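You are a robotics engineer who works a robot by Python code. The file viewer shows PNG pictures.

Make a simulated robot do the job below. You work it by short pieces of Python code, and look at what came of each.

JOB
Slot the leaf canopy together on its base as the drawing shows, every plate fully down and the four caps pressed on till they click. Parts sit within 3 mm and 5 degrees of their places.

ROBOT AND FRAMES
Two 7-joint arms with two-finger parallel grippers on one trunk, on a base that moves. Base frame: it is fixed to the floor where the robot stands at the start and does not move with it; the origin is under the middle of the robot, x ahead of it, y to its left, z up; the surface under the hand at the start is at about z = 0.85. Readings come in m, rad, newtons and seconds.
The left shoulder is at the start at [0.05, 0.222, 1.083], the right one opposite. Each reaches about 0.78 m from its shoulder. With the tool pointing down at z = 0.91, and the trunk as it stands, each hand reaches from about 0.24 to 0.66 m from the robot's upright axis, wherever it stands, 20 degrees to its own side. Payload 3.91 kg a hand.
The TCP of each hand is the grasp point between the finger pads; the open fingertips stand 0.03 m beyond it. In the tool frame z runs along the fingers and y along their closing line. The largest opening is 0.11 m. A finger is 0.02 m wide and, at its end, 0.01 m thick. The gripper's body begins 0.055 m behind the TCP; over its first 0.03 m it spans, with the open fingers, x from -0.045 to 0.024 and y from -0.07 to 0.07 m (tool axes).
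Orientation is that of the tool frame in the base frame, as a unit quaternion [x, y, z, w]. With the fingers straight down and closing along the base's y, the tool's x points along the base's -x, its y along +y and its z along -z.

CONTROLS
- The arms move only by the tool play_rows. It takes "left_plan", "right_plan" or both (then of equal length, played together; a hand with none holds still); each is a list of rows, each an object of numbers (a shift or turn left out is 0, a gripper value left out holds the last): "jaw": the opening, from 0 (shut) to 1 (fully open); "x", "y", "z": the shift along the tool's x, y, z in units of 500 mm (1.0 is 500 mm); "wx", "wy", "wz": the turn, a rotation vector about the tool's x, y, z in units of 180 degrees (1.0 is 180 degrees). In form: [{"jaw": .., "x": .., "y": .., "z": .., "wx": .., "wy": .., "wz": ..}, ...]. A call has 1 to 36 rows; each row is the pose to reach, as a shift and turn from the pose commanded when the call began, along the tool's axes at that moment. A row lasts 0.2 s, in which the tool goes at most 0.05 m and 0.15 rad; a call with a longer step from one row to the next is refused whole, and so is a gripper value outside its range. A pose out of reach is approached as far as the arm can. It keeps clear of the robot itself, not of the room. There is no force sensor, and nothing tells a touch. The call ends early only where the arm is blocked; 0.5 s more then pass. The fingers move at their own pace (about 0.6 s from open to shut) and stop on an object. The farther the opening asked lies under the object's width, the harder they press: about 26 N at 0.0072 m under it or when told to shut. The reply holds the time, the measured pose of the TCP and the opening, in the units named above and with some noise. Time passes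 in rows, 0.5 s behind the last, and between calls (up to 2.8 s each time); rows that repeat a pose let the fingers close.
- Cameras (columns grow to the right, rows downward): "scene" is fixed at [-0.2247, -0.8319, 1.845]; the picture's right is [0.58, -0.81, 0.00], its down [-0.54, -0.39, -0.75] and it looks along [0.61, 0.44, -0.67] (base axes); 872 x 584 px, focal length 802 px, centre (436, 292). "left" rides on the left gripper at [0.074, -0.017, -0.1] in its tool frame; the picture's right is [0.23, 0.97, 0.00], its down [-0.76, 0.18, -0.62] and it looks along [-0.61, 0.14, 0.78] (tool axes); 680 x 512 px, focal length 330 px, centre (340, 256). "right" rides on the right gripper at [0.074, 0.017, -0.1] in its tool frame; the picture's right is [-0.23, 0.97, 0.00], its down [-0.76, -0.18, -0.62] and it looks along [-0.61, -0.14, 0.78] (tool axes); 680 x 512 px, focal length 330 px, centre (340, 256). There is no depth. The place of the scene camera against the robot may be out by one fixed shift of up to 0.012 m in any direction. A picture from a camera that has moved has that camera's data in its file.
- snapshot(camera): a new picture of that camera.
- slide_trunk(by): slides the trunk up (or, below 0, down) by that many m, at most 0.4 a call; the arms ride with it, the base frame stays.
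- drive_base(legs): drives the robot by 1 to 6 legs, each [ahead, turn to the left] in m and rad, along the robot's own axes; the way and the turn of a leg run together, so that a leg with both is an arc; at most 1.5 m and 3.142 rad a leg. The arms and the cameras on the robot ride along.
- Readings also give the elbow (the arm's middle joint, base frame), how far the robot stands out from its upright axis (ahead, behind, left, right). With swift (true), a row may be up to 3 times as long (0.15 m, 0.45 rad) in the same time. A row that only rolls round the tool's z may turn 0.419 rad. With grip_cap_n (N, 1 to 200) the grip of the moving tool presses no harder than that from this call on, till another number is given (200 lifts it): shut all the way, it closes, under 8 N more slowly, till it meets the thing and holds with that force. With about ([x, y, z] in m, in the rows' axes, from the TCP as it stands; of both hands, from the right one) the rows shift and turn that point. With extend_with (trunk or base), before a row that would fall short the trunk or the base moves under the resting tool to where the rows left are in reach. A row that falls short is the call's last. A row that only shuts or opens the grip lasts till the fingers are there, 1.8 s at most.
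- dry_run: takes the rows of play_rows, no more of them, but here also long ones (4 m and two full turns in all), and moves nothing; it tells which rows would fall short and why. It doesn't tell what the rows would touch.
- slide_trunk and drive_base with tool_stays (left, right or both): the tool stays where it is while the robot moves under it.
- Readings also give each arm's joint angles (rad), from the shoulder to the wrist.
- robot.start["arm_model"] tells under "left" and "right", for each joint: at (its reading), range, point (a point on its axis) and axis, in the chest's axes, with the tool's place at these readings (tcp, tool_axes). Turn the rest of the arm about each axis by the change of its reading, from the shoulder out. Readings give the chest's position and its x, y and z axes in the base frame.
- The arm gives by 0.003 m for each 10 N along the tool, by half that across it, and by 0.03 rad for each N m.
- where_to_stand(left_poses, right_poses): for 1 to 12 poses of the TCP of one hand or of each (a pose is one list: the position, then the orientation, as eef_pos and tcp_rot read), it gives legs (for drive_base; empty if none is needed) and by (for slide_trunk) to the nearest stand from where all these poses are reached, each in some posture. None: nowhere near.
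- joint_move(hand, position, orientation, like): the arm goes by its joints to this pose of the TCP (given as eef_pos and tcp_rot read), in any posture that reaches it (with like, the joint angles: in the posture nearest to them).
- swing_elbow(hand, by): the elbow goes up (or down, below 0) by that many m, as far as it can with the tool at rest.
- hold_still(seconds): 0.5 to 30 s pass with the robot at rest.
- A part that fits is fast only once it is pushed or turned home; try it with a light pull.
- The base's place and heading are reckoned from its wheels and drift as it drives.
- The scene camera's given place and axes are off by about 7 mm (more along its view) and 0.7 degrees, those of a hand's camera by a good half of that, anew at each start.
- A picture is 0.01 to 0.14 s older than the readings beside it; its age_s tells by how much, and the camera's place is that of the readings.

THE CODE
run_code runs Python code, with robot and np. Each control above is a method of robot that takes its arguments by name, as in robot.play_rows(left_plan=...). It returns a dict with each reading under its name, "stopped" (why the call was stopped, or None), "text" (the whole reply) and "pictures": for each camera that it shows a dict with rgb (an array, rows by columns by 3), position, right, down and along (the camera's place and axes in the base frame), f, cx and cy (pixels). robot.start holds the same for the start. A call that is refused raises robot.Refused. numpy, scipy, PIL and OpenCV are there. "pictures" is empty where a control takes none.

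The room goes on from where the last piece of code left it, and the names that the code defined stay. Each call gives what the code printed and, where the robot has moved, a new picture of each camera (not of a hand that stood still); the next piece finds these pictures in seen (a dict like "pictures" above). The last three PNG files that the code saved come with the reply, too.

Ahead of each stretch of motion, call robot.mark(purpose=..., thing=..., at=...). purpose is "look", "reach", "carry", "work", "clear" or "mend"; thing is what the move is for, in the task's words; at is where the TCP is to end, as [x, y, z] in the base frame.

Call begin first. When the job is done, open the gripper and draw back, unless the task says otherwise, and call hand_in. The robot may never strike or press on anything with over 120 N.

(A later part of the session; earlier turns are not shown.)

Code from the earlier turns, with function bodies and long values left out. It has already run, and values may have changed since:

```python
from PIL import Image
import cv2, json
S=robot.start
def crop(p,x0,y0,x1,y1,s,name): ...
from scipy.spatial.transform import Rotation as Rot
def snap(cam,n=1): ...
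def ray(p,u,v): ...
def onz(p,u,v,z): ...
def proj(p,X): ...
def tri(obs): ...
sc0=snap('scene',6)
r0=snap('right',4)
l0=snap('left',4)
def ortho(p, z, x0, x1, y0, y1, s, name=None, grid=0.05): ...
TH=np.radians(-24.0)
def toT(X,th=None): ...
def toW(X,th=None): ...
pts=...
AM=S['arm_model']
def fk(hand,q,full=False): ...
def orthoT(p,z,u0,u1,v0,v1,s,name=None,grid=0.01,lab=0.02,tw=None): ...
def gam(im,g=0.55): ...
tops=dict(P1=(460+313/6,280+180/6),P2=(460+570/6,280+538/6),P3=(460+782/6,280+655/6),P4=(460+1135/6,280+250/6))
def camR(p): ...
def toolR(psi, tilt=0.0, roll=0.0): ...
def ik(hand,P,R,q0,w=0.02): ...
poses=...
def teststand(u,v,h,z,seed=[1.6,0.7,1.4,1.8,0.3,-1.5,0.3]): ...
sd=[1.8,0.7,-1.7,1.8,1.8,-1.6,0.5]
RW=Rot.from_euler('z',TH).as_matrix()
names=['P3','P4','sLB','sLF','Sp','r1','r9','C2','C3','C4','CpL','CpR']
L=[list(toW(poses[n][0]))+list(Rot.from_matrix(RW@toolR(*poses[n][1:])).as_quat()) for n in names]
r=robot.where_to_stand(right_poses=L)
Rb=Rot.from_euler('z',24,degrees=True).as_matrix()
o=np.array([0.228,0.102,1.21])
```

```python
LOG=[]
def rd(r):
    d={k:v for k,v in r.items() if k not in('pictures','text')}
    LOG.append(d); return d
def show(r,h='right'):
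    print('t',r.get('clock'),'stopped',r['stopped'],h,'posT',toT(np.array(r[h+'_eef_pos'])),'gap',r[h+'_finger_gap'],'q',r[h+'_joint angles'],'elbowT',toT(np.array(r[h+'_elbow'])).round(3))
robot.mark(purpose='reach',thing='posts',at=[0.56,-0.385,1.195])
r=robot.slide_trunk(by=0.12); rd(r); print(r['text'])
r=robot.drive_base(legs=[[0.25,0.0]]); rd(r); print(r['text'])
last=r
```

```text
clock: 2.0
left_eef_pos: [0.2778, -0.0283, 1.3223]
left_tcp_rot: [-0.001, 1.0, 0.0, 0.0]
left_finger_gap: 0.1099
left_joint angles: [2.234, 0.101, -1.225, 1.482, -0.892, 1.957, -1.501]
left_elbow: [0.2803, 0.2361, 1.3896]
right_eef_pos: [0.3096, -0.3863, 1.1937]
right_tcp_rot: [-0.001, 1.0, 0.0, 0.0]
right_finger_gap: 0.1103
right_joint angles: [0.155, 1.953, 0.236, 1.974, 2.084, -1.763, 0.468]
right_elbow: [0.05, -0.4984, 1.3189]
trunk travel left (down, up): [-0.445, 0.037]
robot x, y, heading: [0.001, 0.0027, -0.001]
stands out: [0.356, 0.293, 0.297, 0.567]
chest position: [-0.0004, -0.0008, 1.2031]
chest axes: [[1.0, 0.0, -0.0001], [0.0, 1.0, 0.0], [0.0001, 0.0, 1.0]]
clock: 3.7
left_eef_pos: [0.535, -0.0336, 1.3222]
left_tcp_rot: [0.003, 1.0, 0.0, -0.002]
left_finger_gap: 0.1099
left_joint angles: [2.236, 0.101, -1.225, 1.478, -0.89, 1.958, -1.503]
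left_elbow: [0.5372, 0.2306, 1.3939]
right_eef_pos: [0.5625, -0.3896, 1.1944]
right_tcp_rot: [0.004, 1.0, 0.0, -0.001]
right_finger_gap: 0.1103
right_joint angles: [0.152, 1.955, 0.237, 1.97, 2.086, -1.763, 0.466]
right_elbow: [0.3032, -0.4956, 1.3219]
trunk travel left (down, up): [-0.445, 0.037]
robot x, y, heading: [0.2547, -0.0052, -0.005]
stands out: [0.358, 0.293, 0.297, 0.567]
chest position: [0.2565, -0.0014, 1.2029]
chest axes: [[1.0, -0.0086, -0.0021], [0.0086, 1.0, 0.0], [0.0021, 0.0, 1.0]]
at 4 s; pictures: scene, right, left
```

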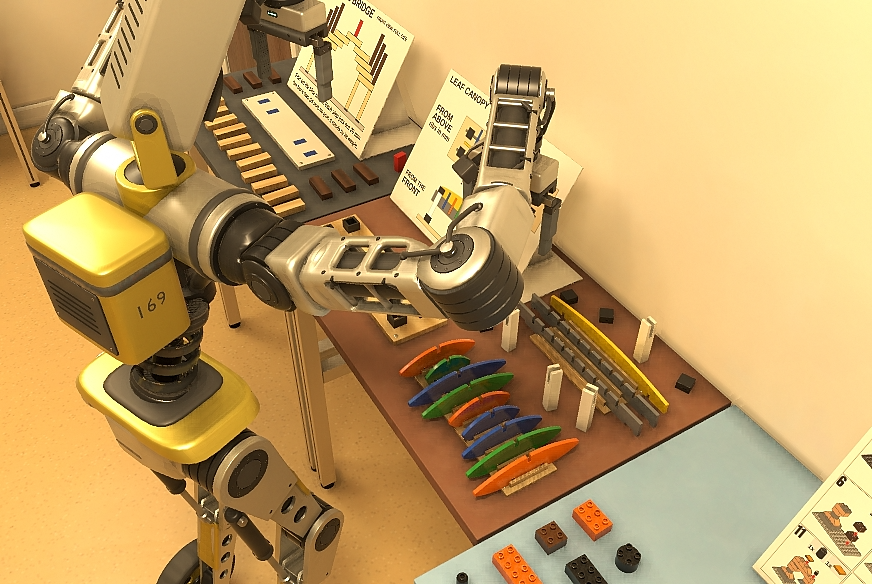

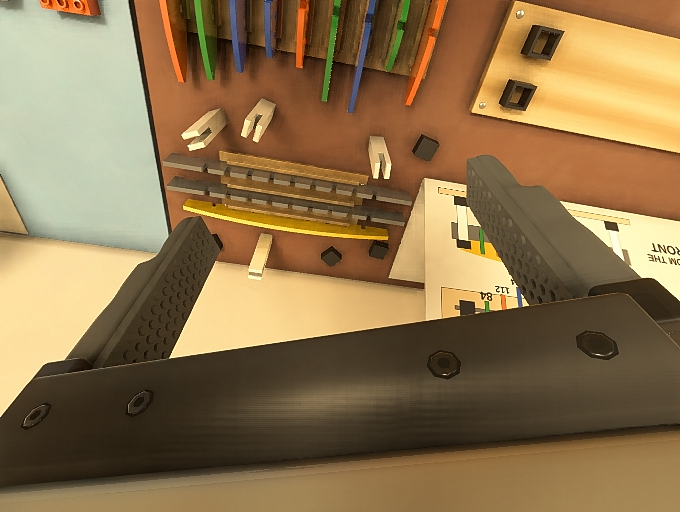

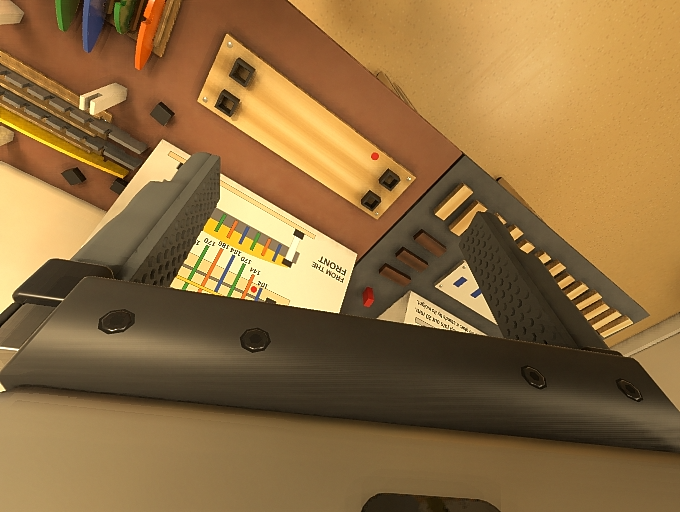

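```python
PIC={}
def grab(name,cam,n=4):
    p=snap(cam,n); p['cam']=cam; p['rd']=LOG[-1]; PIC[name]=p; return p
for nm,p,c in(('r0',r0,'right'),('l0',l0,'left'),('sc0',sc0,'scene')):
    p['cam']=c;p['rd']={k:v for k,v in S.items() if k not in('pictures','text')};PIC[nm]=p
r1=grab('r1','right');l1=grab('l1','left');sc1=grab('sc1','scene')
for p,h in((r1,'right'),(l1,'left')):
    Rt=Rot.from_quat(last[h+'_tcp_rot']).as_matrix(); Pt=np.array(last[h+'_eef_pos'])
    print('cam in tool',Rt.T@(p['position']-Pt),(Rt.T@camR(p)).T)
def zoom(p,x0,y0,x1,y1,s,name=None,g=1.0,step=10,draw=None):
    a=p['rgb'] if isinstance(p,dict) else p
    x0,y0,x1,y1=map(int,(x0,y0,x1,y1))
    im=np.array(Image.fromarray(a).crop((x0,y0,x1,y1)).resize((int((x1-x0)*s),int((y1-y0)*s)),Image.BICUBIC))
    if g!=1: im=gam(im,g)
    im=np.ascontiguousarray(im)
    if step:
        for x in range(int(np.ceil(x0/step)*step),x1,step):
            c=int((x-x0)*s); cv2.line(im,(c,0),(c,6),(0,255,255),1)
            if x%(2*step)==0: cv2.putText(im,str(x),(c-12,18),0,0.4,(0,255,255),1)
        for y in range(int(np.ceil(y0/step)*step),y1,step):
            c=int((y-y0)*s); cv2.line(im,(0,c),(6,c),(0,255,255),1)
            if y%(2*step)==0: cv2.putText(im,str(y),(8,c+4),0,0.4,(0,255,255),1)
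    if draw is not None:
        for seg in draw:
            col=(255,0,255)
            if isinstance(seg,tuple): seg,col=seg
            q=((np.asarray(seg)-[x0,y0])*s-0.5)*16
            if np.abs(q).max()>1e6: continue
            q=q.round().astype(np.int32)
            if len(q)==1: cv2.circle(im,tuple(int(t) for t in q[0]),32,col,1,cv2.LINE_AA,4)
            else: cv2.polylines(im,[q],False,col,1,cv2.LINE_AA,4)
    if name: Image.fromarray(im).save(name)
    return im
zoom(l1,160,20,440,320,4.5,'a.png')
zoom(r1,150,80,450,300,5,'b.png',g=0.8)
zoom(r1,400,0,600,170,7,'c.png',g=0.8)
```

```text
cam in tool [ 0.0731  0.016  -0.1002] [[-0.2272  0.9738  0.0003]
 [-0.7616 -0.1775 -0.6233]
 [-0.607  -0.1419  0.7821]]
cam in tool [ 0.0732 -0.0177 -0.1014] [[ 0.2266  0.974   0.0014]
 [-0.7616  0.178  -0.6233]
 [-0.6072  0.1402  0.782 ]]
at 4 s; pictures: a.png, b.png, c.png
```

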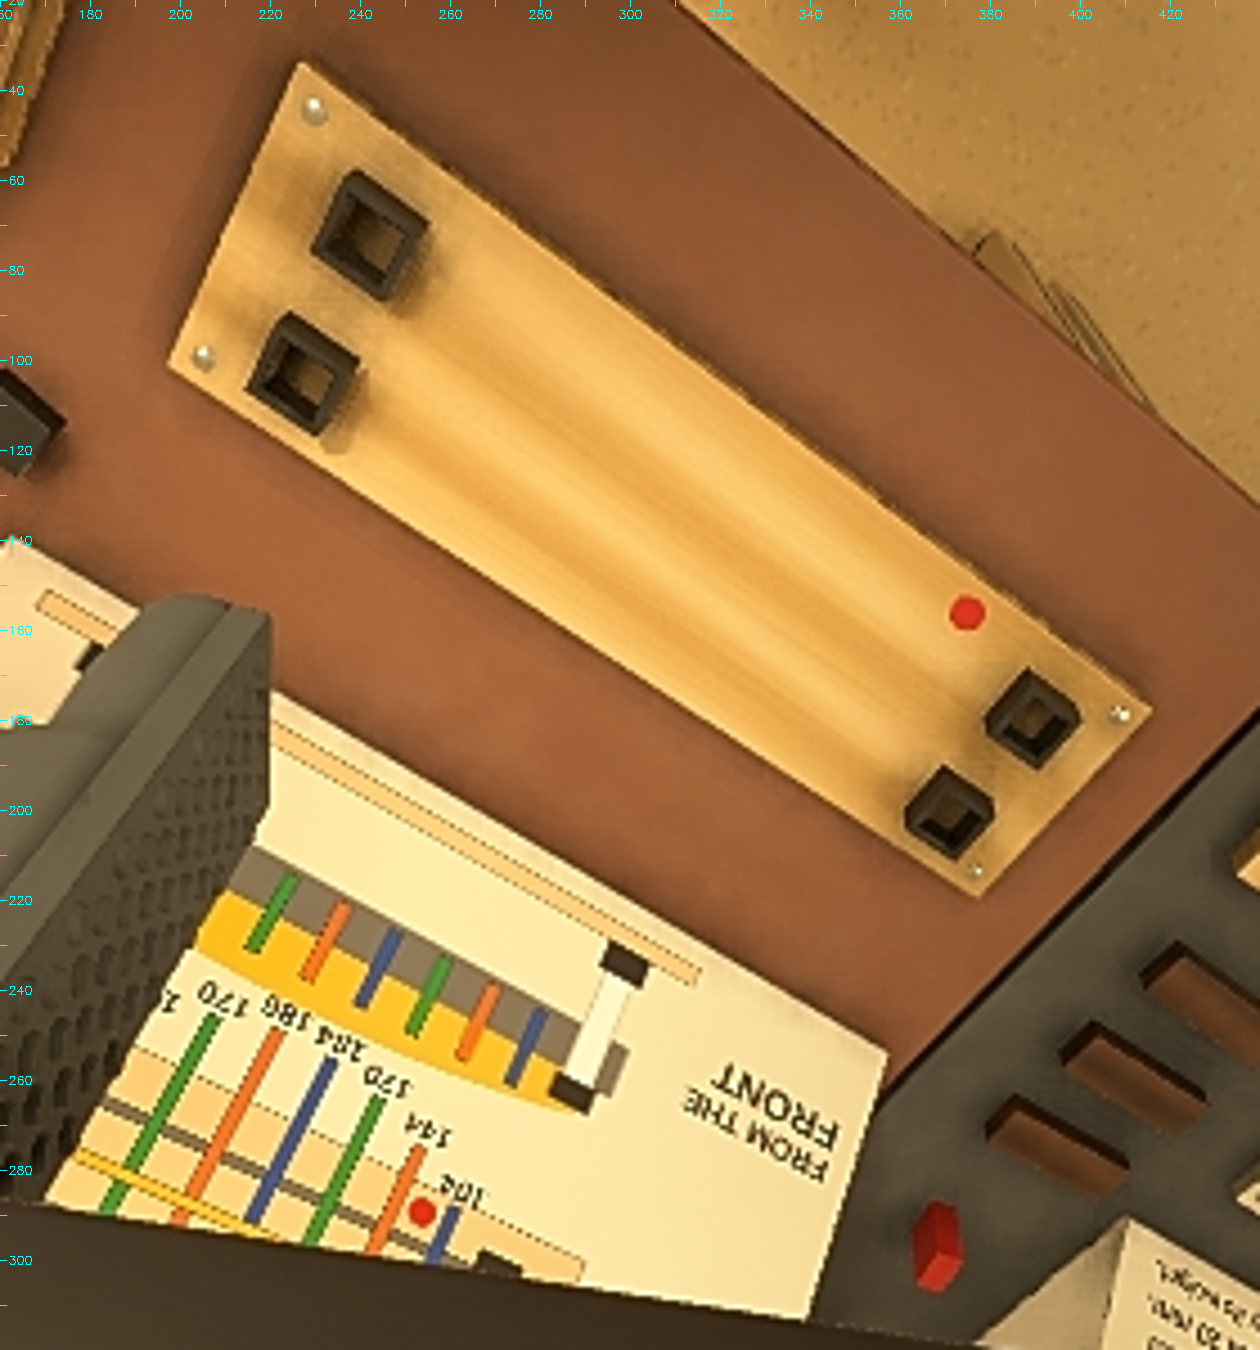

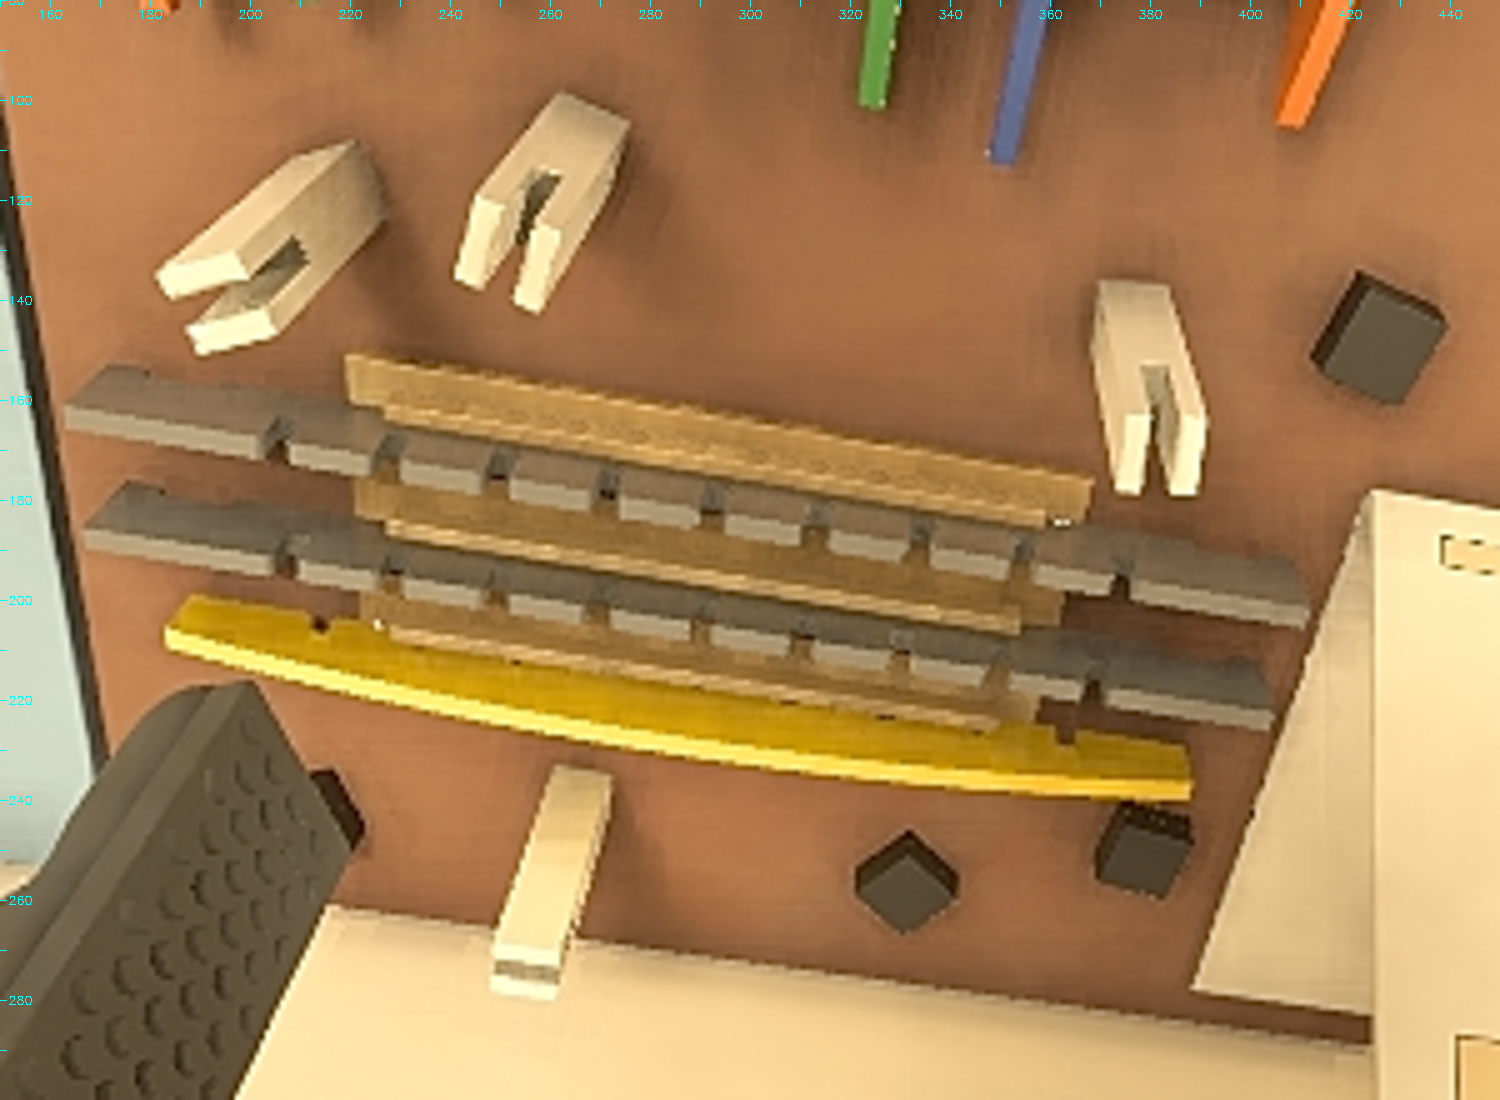

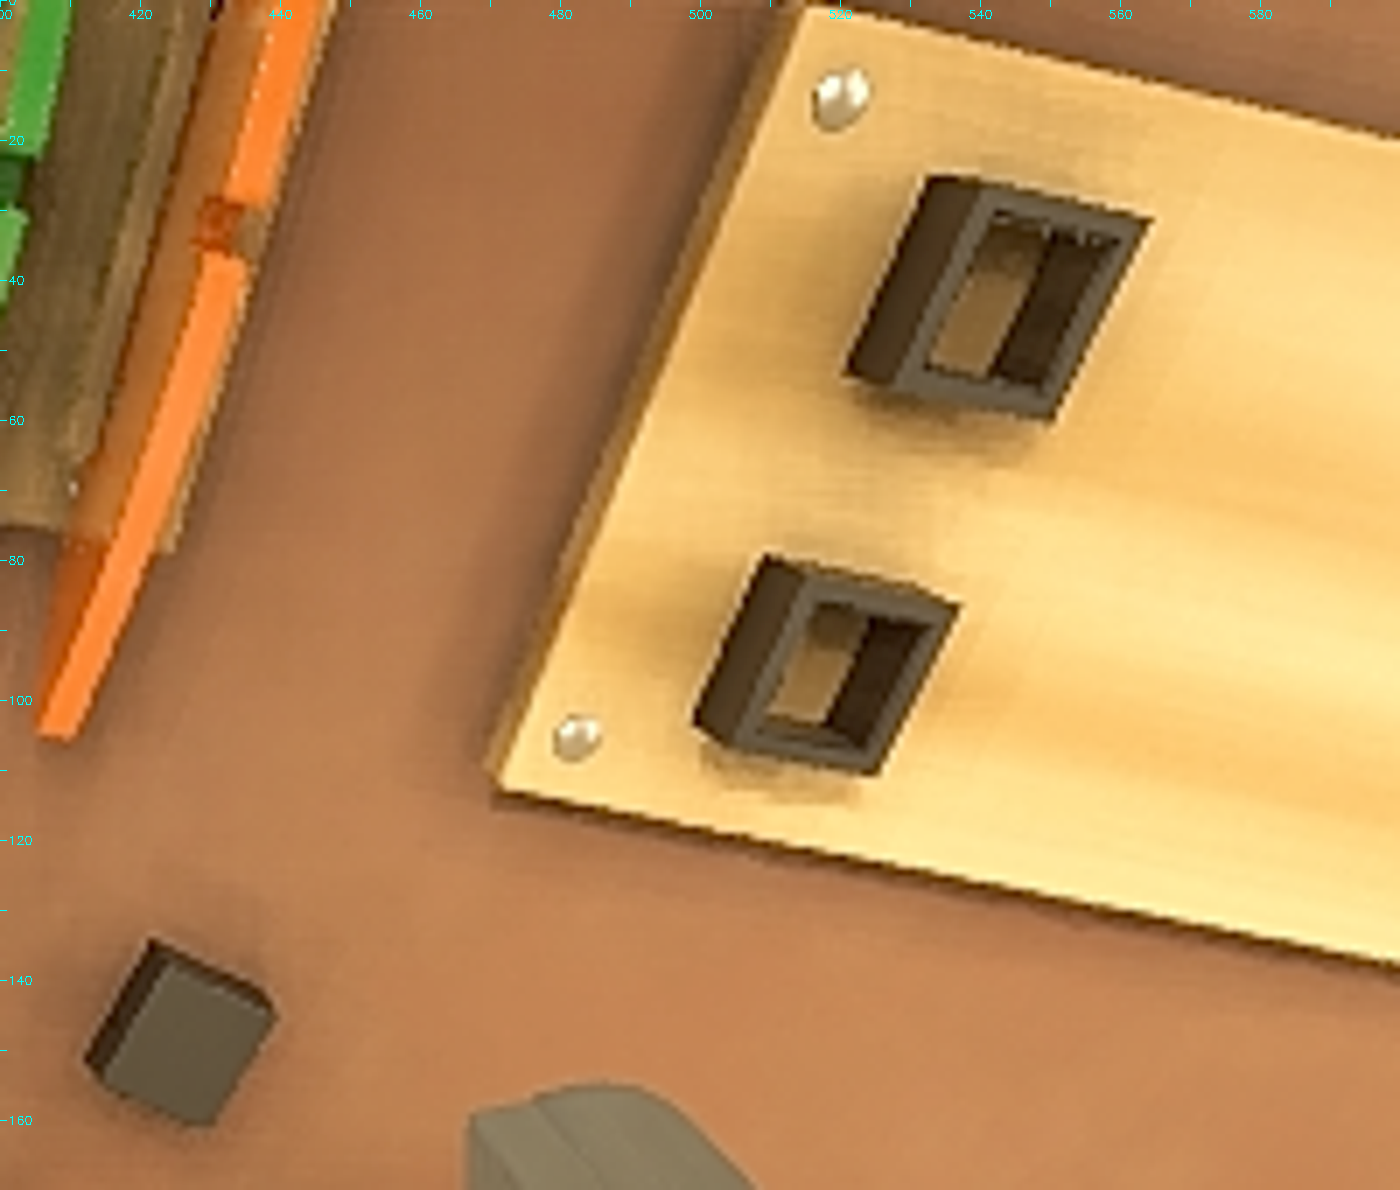

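```python
src_code = r'''
import numpy as np, cv2
from scipy.spatial.transform import Rotation as Rot
from scipy.ndimage import map_coordinates
def rv(v): 
    return cv2.Rodrigues(np.asarray(v,float))[0]
def Rz(a): c,s=np.cos(a),np.sin(a); return np.array([[c,-s,0],[s,c,0],[0,0,1.]])
def prism(poly,axis,a,b):
    """poly in the two other axes (cyclic order kept as listed), extruded along axis from a to b"""
    poly=np.asarray(poly,float); n=len(poly); V=np.zeros((2*n,3)); o=[i for i in range(3) if i!=axis]
    V[:n,o]=poly; V[n:,o]=poly; V[:n,axis]=a; V[n:,axis]=b
    F=[list(range(n)),list(range(n,2*n))]+[[i,(i+1)%n,(i+1)%n+n,i+n] for i in range(n)]
    E=[(i,(i+1)%n) for i in range(n)]+[(i+n,(i+1)%n+n) for i in range(n)]
    d=np.roll(poly,-1,0)-poly; ang=np.arctan2(d[:,1],d[:,0]); turn=np.abs((ang-np.roll(ang,1)+np.pi)%(2*np.pi)-np.pi)
    E+=[(i,i+n) for i in range(n) if turn[i]>0.45]
    return V,F,E
def rect(cx,cy,w,h): return [(cx-w/2,cy-h/2),(cx+w/2,cy-h/2),(cx+w/2,cy+h/2),(cx-w/2,cy+h/2)]
def merge(L):
    V=[];F=[];E=[];k=0
    for v,f,e in L:
        V.append(v);F+=[[i+k for i in x] for x in f];E+=[(i+k,j+k) for i,j in e];k+=len(v)
    return np.vstack(V),F,E
def tube(cx,cy,wo,wi,z0,z1):
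    Vo,Fo,Eo=prism(rect(cx,cy,wo,wo),2,z0,z1); Vi,Fi,Ei=prism(rect(cx,cy,wi,wi),2,z0,z1)
    V,F,E=merge([(Vo,Fo[2:],Eo),(Vi,Fi[2:],Ei)])
    for i in range(4):
        j=(i+1)%4; F.append([4+i,4+j,12+j,12+i])
    return V,F,E
def inpoly(q,poly):
    x,y=q[:,0:1],q[:,1:2]; x1,y1=poly[:,0],poly[:,1]; x2,y2=np.roll(x1,-1),np.roll(y1,-1)
    with np.errstate(all='ignore'):
        c=((y1>y)!=(y2>y))&(x<(x2-x1)*(y-y1)/(y2-y1)+x1)
    return c.sum(1)%2==1
def occluded(Xc,faces,eps=0.0004):
    """Xc points in camera frame, faces list of arrays in camera frame"""
    q=Xc[:,:2]/Xc[:,2:]; occ=np.zeros(len(Xc),bool); L=np.linalg.norm(Xc,axis=1)
    for f in faces:
        if f[:,2].min()<0.005: continue
        p=f[:,:2]/f[:,2:]; lo,hi=p.min(0),p.max(0)
        idx=np.nonzero(~occ&(q[:,0]>=lo[0])&(q[:,0]<=hi[0])&(q[:,1]>=lo[1])&(q[:,1]<=hi[1]))[0]
        if not len(idx): continue
        n=np.cross(f,np.roll(f,-1,0)).sum(0); nn=np.linalg.norm(n)
        if nn<1e-12: continue
        n/=nn; d=n@f[0]
        with np.errstate(all='ignore'): t=d/(Xc[idx]@n)
        ok=(t>0)&((1-t)*L[idx]>eps)
        idx=idx[ok]
        if len(idx): occ[idx[inpoly(q[idx],p)]]=True
    return occ
'''
open('geo.py','w').write(src_code); exec(src_code)

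RW=Rz(TH)   # table -> world
def givenT(p): return RW.T@camR(p), RW.T@np.array(p['position'])
def ortho_(R): U,_,Vt=np.linalg.svd(R); return U@Vt
# nominal mounts (camera in tool)
def mount(sg):
    pos=np.array([0.074,0.017*sg,-0.1]); al=np.array([-0.6071,-0.1415*sg,0.782]); rt=np.array([-0.2271*sg,0.9739,0.0])
    return ortho_(np.array([rt,np.cross(al,rt),al]).T),pos
MNT={'right':mount(1),'left':mount(-1)}
PAR={};SIG={};PRI={}
def par(n,v,s): PAR[n]=float(v);PRI[n]=float(v);SIG[n]=s
def par6(n,v,s):
    for k,a,b in zip(['x','y','z','a','b','c'],v,s): par(n+'.'+k,a,b)
def get6(P,n): return np.array([P[n+'.'+k] for k in 'xyzabc'])
for c,s,a in(('scene',0.012,0.012),('right',0.004,0.007),('left',0.004,0.007)):
    par6('cam_'+c,[0]*6,[s,s,2*s,a,a,a]); par('cam_'+c+'.f',0,0.01)
par6('odo',[0]*6,[.01,.01,1e-5,1e-5,1e-5,.01])
def addpic(name,pre=False):
    p=PIC[name]; p['pre']=pre; p['name']=name
    Rg,tg=givenT(p); Rg=ortho_(Rg)
    if p['cam']=='scene': p['R0'],p['t0']=Rg,tg; return
    Rm,tm=MNT[p['cam']]; Rt=Rg@Rm.T; tt=tg-Rt@tm
    h=p['cam']; t2=RW.T@np.array(p['rd'][h+'_eef_pos'])
    p['R0'],p['t0']=Rt,(tt+t2)/2; p['t_cam'],p['t_rd']=tt,t2; p['gap']=p['rd'][h+'_finger_gap']
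    par6('pic_'+name,[0]*6,[.0005]*3+[.0012]*3)
def toolpose(P,p):
    d=get6(P,'pic_'+p['name']); R=rv(d[3:])@p['R0']; t=p['t0']+d[:3]
    if p['pre']:
        o=get6(P,'odo'); Ro=rv(o[3:]); R=Ro@R; t=Ro@t+o[:3]
    return R,t
def camintool(P,c):
    d=get6(P,'cam_'+c); Rm,tm=MNT[c]; return Rm@rv(d[3:]),tm+Rm@d[:3]
def campose(P,p):
    c=p['cam']; f=p['f']*(1+P['cam_'+c+'.f'])
    if c=='scene':
        d=get6(P,'cam_scene'); return p['R0']@rv(d[3:]),p['t0']+p['R0']@d[:3],f
    R,t=toolpose(P,p); Rm,tm=camintool(P,c); return R@Rm,t+R@tm,f
def pj(P,p,X,cp=None):
    R,t,f=cp or campose(P,p); Xc=(np.asarray(X,float)-t)@R
    return Xc[...,:2]/Xc[...,2:]*f+[p['cx'],p['cy']]
def bp(p,u,v,val,axis=2):
    R,t,f=campose(PAR,p); d=R@np.array([(u-p['cx'])/f,(v-p['cy'])/f,1]); return t+d*(val-t[axis])/d[axis]
for n in PIC: addpic(n,pre=n in('r0','l0'))
# dimensions
for n,v,s in [('zt',0.85,0.01),('bL',0.366,.005),('bW',0.11,.003),('bH',0.012,.002),('sU',0.026,.001),('sV',0.144,.002),('sO',0.026,.002),('sI',0.0194,.001),('sH',0.018,.002),
  ('pW',0.018,.001),('pH',0.087,.003),('pS',0.0072,.001),('pD',0.036,.004),('cW',0.024,.002),('cH',0.015,.002),('fW',0.02,.0003),('fZ',0.03,.003),('fG',0.0,.001)]: par(n,v,s)
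def g_base(P):
    L=[prism(rect(0,0,P['bW'],P['bL']),2,0,P['bH'])]
    for a in(-1,1):
        for b in(-1,1): L.append(tube(a*P['sU'],b*P['sV'],P['sO'],P['sI'],P['bH'],P['bH']+P['sH']))
    return merge(L)
def g_post(P):
    w=P['pW']/2;H=P['pH'];s=P['pS']/2;D=P['pD']
    return prism([(-w,0),(w,0),(w,H),(s,H),(s,H-D),(-s,H-D),(-s,H),(-w,H)],0,-w,w)   # slot along local x
def g_cap(P): return prism(rect(0,0,P['cW'],P['cW']),2,0,P['cH'])
OBJ={}
def addobj(n,g,pose,sig,frame='table'):
    OBJ[n]=dict(g=g,frame=frame); par6(n,pose,sig)
ONT=[.02,.02,1e-5,1e-5,1e-5,.2]
addobj('base',g_base,[0.6137,0.2095,0,0,0,0],ONT)
for n,u,v,a in[('P1',.7322,-.0753,7),('P2',.715,-.2183,-19),('P3',.7347,-.279,-68),('P4',.9114,-.2105,88)]: addobj(n,g_post,[u,v,0,0,0,np.radians(a)],ONT)
for n,u,v,a in[('C1',.7213,-.0114,-13),('C2',.8938,-.03,-5),('C3',.9216,-.104,-37),('C4',.9301,-.2953,25)]: addobj(n,g_cap,[u,v,0,0,0,np.radians(a)],ONT)
def objpose(P,n,p=None):
    d=get6(P,n); R=Rz(d[5])@rv([d[3],d[4],0]); t=d[:3].copy()
    fr=OBJ[n]['frame']
    if fr=='table': t[2]+=P['zt']; return R,t
    if fr=='tool':
        Rt,tt=toolpose(P,p if p['cam']=='right' else PIC[p['toolpic']]); return Rt@R0T@R,tt+Rt@R0T@t
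    Rb,tb=objpose(P,fr,p); return Rb@R,tb+Rb@t
R0T=np.diag([-1.,1,-1])   # 'tool' objects are given in upright axes: x forward, y left, z up
def overts(P,n,p):
    V,F,E=OBJ[n]['g'](P); R,t=objpose(P,n,p); return V@R.T+t,F,E
def fingers(P,p):
    g=p['gap']/2+P['fG']; w=P['fW']/2; z=P['fZ']
    L=[prism([(s*g,z),(s*(g+.011),z),(s*(g+.011),0.004),(s*(g+.019),-0.004),(s*(g+.019),-0.06),(s*g,-0.06)],0,-w,w) for s in(-1,1)]
    V,F,E=merge(L); R,t=toolpose(P,p); return V@R.T+t,F,E
BODY={'right':np.array([(-5,392),(36,365),(80,345),(340,328),(590,286),(640,272),(685,272),(685,520),(-5,520)]),
      'left':np.array([(-5,290),(45,255),(112,262),(340,312),(620,345),(685,372),(685,520),(-5,520)])}
def samples(P,p,names,occl=(),step=2.5,margin=1.5):
    cp=campose(P,p); R,t,f=cp; faces=[]; out=[]
    G={n:overts(P,n,p) for n in list(names)+[o for o in occl if o not in names]}
    if p['cam']!='scene': G['_f']=fingers(P,p)
    for n,(V,F,E) in G.items():
        Vc=(V-t)@R; faces+=[Vc[x] for x in F]
        if n not in names: continue
        for a,b in E:
            if max(Vc[a,2],Vc[b,2])<0.02 or min(Vc[a,2],Vc[b,2])<0.005: continue
            qa,qb=Vc[a,:2]/Vc[a,2]*f,Vc[b,:2]/Vc[b,2]*f; L=np.linalg.norm(qb-qa)
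            if L<2*margin+0.5 or L>5000: continue
            k=max(1,int((L-2*margin)/step)); s=(margin+(np.arange(k)+0.5)*(L-2*margin)/k)/L
            tt=s*Vc[a,2]/(s*Vc[a,2]+(1-s)*Vc[b,2]); d=(qb-qa)/L
            for x in tt: out.append((n,a,b,x,Vc[a]*(1-x)+Vc[b]*x,d))
    if not out: return []
    Xc=np.array([o[4] for o in out]); q=Xc[:,:2]/Xc[:,2:]*f+[p['cx'],p['cy']]
    H,W=p['rgb'].shape[:2]; ok=(q[:,0]>3)&(q[:,0]<W-3)&(q[:,1]>3)&(q[:,1]<H-3)
    if p['cam']!='scene': ok&=~inpoly(q,BODY[p['cam']].astype(float))
    for m in p.get('masks',[]): ok&=~inpoly(q,np.asarray(m,float))
    idx=np.nonzero(ok)[0]; ok[idx[occluded(Xc[idx],faces)]]=False
    return [(o[0],o[1],o[2],o[3],q[i],o[5]) for i,o in enumerate(out) if ok[i]]
def overlay(p,names,box,s,name=None,g=0.8,occl=(),extra=None):
    Sm=samples(PAR,p,names,occl,step=1.0,margin=0.2)
    dr=[np.array([o[4]-o[5]*0.25,o[4]+o[5]*0.25]) for o in Sm]+(extra or [])
    return zoom(p,*box,s,name,g=g,draw=dr)
# manual point observations: (picture, function of P giving 3D point, u, v, sigma)
PTS=[]
def freept(n,X,s=0.05):
    for k,a in zip('xyz',X): par('pt_'+n+'.'+k,a,s)
    return lambda P,p:np.array([P['pt_'+n+'.'+k] for k in 'xyz'])
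def onobj(n,fn):
    def f(P,p):
        R,t=objpose(P,n,p); return R@np.array(fn(P))+t
    return f
def obs(pic,f,u,v,s=0.5): PTS.append((pic,f,u,v,s))
EDG={}
def residuals(P,pics):
    out=[]; cps={n:campose(P,PIC[n]) for n in pics}; gc={}
    for pic,f,u,v,s in PTS:
        if pic in cps: out.append((pj(P,PIC[pic],f(P,PIC[pic]),cps[pic])-[u,v])/s)
    for pic in pics:
        for n,e in EDG.get(pic,{}).items():
            g=OBJ[n]['g']
            if g not in gc: gc[g]=g(P)[0]
            R,t=objpose(P,n,PIC[pic]); V=gc[g]
            X=(V[e['a']]*(1-e['t'][:,None])+V[e['b']]*e['t'][:,None])@R.T+t
            out.append(((pj(P,PIC[pic],X,cps[pic])-e['q'])*e['n']).sum(1)/e['s'])
    return np.concatenate(out)
def solve(free,pics,it=4,verbose=True):
    free=[n for n in PAR if SIG[n]>2e-5 and any(n==f or n.startswith(f+'.') for f in free)]
    sg=np.array([SIG[n] for n in free]); pr=np.array([PRI[n] for n in free])
    for k in range(it):
        r=residuals(PAR,pics); J=np.zeros((len(r),len(free)))
        for i,n in enumerate(free):
            v=PAR[n]; PAR[n]=v+1e-6; J[:,i]=(residuals(PAR,pics)-r)/1e-6*sg[i]; PAR[n]=v
        x=(np.array([PAR[n] for n in free])-pr)/sg; dx=np.zeros(len(free))
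        for j in range(6):
            rr=r+J@dx; w=1/(1+(rr/(1.5 if (k or j) else 1e3))**2)
            A=J.T@(J*w[:,None])+np.eye(len(free)); dx=-np.linalg.solve(A,J.T@(w*r)+x)
        for n,d in zip(free,dx*sg): PAR[n]+=d
    sd=np.sqrt(np.diag(np.linalg.inv(A)))*sg; r=residuals(PAR,pics)
    global SD; SD=dict(zip(free,sd))
    if verbose: print('n',len(r),'median|r|',np.median(np.abs(r)).round(3),'rms',np.sqrt(np.mean(r**2)).round(3))
def pp(*names):
    for n in names:
        if n in PAR: print(n,'%.2f (%.2f)'%(PAR[n]*1e3,SD.get(n,0)*1e3),end='; ')
        else:
            d=get6(PAR,n); s=np.array([SD.get(n+'.'+k,0) for k in 'xyzabc'])
            print('\n',n,'mm',(d[:3]*1e3).round(2),'deg',np.degrees(d[3:]).round(2),'sd',(s[:3]*1e3).round(2),np.degrees(s[3:]).round(2),end=' ')
    print()
def Z(x0,y0,s): return lambda x,y:(x0+x/s,y0+y/s)
cor=lambda a,b:onobj('base',lambda P:(a*P['bW']/2,b*P['bL']/2,P['bH']))
sock=lambda a,b,c,d:onobj('base',lambda P:(a*P['sU']+c*P['sO']/2,b*P['sV']+d*P['sO']/2,P['bH']+P['sH']))
z=Z(160,20,4.5)
for f,xy in[(cor(-1,-1),(303,62)),(cor(1,-1),(167,364)),(cor(-1,1),(1152,712)),(cor(1,1),(977,897))]: obs('l1',f,*z(*xy))
z=Z(400,0,7)
obs('r1',cor(1,-1),*z(503,792))
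for a,L in[(-1,[(983,180),(1155,218),(1052,422),(893,392)]),(1,[(808,570),(962,605),(875,776),(728,745)])]:
    for (c,d),xy in zip([(-1,-1),(-1,1),(1,1),(1,-1)],L): obs('r1',sock(a,-1,c,d),*z(*xy))
z=Z(290,190,6)
for f,xy in[(cor(-1,1),(103,243)),(cor(1,1),(393,146)),(cor(1,-1),(943,778))]: obs('sc0',f,*z(*xy),0.7)
z=Z(150,80,5)
for n,xy in dict(P1=(1160,455),P2=(510,252),P3=(218,305),P4=(526,975)).items():
    f=onobj(n,lambda P:(0,0,P['pH'])); obs('r1',f,*z(*xy),0.7); obs('sc0',f,*tops[n],0.7)
for n,xy in dict(C1=(1385,345),C2=(1143,863),C3=(906,890)).items():
    f=onobj(n,lambda P:(0,0,P['cH'])); obs('r1',f,*z(*xy),0.7); obs('sc0',f,*pts[n][:2],0.7)
obs('sc0',onobj('C4',lambda P:(0,0,P['cH'])),*pts['C4'][:2],0.7)
def tip(a,b):
    def f(P,p):
        R,t=toolpose(P,p); return t+R@np.array([a*P['fW']/2,b*(p['gap']/2+P['fG']),P['fZ']])
    return f
for a,b,uv in[(1,-1,(202,216.7)),(-1,-1,(220,250.5)),(1,1,(467,160)),(-1,1,(467,203))]: obs('r1',tip(a,b),*uv,0.7)
tFR=freept('tFR',[.4752,-.3651,.85]);tFL=freept('tFL',[.4764,.4332,.85]);tBR=freept('tBR',[.971,-.36,.85])
obs('sc0',tFR,472.5,545,1);obs('r0',tFR,199,131,1);obs('sc0',tFL,262,237,1);obs('l0',tFL,421,299,1);obs('l1',tFL,464,155,1)
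POSTS=['P1','P2','P3','P4'];CAPS=['C1','C2','C3','C4']
solve(['cam_scene','cam_right','cam_left','odo','base','zt','pt_tFR','pt_tFL','pH','sO','sH','sU','sV','bL','fZ','fG']+POSTS+CAPS,list(PIC),it=5)
pp('cam_scene','cam_right','cam_left','odo','base',*POSTS,*CAPS);pp('zt','pH','sO','sH','sU','sV','bL','fZ','fG','cam_right.f','cam_left.f','cam_scene.f')
overlay(r1,['base']+POSTS+CAPS,(150,0,680,300),3,'a.png')
overlay(l1,['base']+POSTS+CAPS,(0,0,440,260),3.4,'b.png')
overlay(sc1,['base']+POSTS+CAPS,(300,200,720,460),3.6,'c.png')
```

```text
n 80 median|r| 0.328 rms 0.541

 cam_scene mm [ 1.43 -6.51  4.31] deg [ 0.33  0.05 -0.09] sd [ 6.79  7.11 13.82] [0.28 0.29 0.23] 
 cam_right mm [ 3.39 -0.99  5.76] deg [ 0.28  0.04 -0.02] sd [0.9  1.67 2.67] [0.29 0.3  0.16] 
 cam_left mm [-0.53  0.16 -3.27] deg [-0.09  0.03  0.09] sd [3.03 3.1  4.9 ] [0.29 0.29 0.25] 
 odo mm [-1.64  5.42  0.  ] deg [ 0.    0.   -0.55] sd [2.6  4.68 0.  ] [0.   0.   0.29] 
 base mm [624.34 223.96   0.  ] deg [0.   0.   0.33] sd [2.33 2.28 0.  ] [0.   0.   0.26] 
 P1 mm [742.22 -63.87   0.  ] deg [0. 0. 7.] sd [2.17 1.48 0.  ] [ 0.    0.   11.46] 
 P2 mm [ 723.57 -207.37    0.  ] deg [  0.   0. -19.] sd [1.99 1.6  0.  ] [ 0.    0.   11.46] 
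 P3 mm [ 745.57 -267.16    0.  ] deg [  0.   0. -68.] sd [2.08 1.96 0.  ] [ 0.    0.   11.46] 
 P4 mm [ 922.59 -198.79    0.  ] deg [ 0.  0. 88.] sd [3.24 2.   0.  ] [ 0.    0.   11.46] 
 C1 mm [731.88   0.7    0.  ] deg [  0.   0. -13.] sd [2.37 1.92 0.  ] [ 0.    0.   11.46] 
 C2 mm [906.14 -17.78   0.  ] deg [ 0.  0. -5.] sd [3.22 2.25 0.  ] [ 0.    0.   11.46] 
 C3 mm [932.42 -91.36   0.  ] deg [  0.   0. -37.] sd [3.37 2.17 0.  ] [ 0.    0.   11.46] 
 C4 mm [ 941.49 -284.11    0.  ] deg [ 0.  0. 25.] sd [3.7  2.85 0.  ] [ 0.    0.   11.46] 
zt 855.25 (3.72); pH 87.37 (1.81); sO 26.33 (0.34); sH 17.37 (1.79); sU 25.73 (0.28); sV 144.78 (1.26); bL 368.87 (2.09); fZ 30.15 (2.43); fG 1.73 (0.71); cam_right.f -0.60 (8.46); cam_left.f 0.65 (8.27); cam_scene.f -1.16 (8.36);
at 4 s; pictures: a.png, b.png, c.png
```

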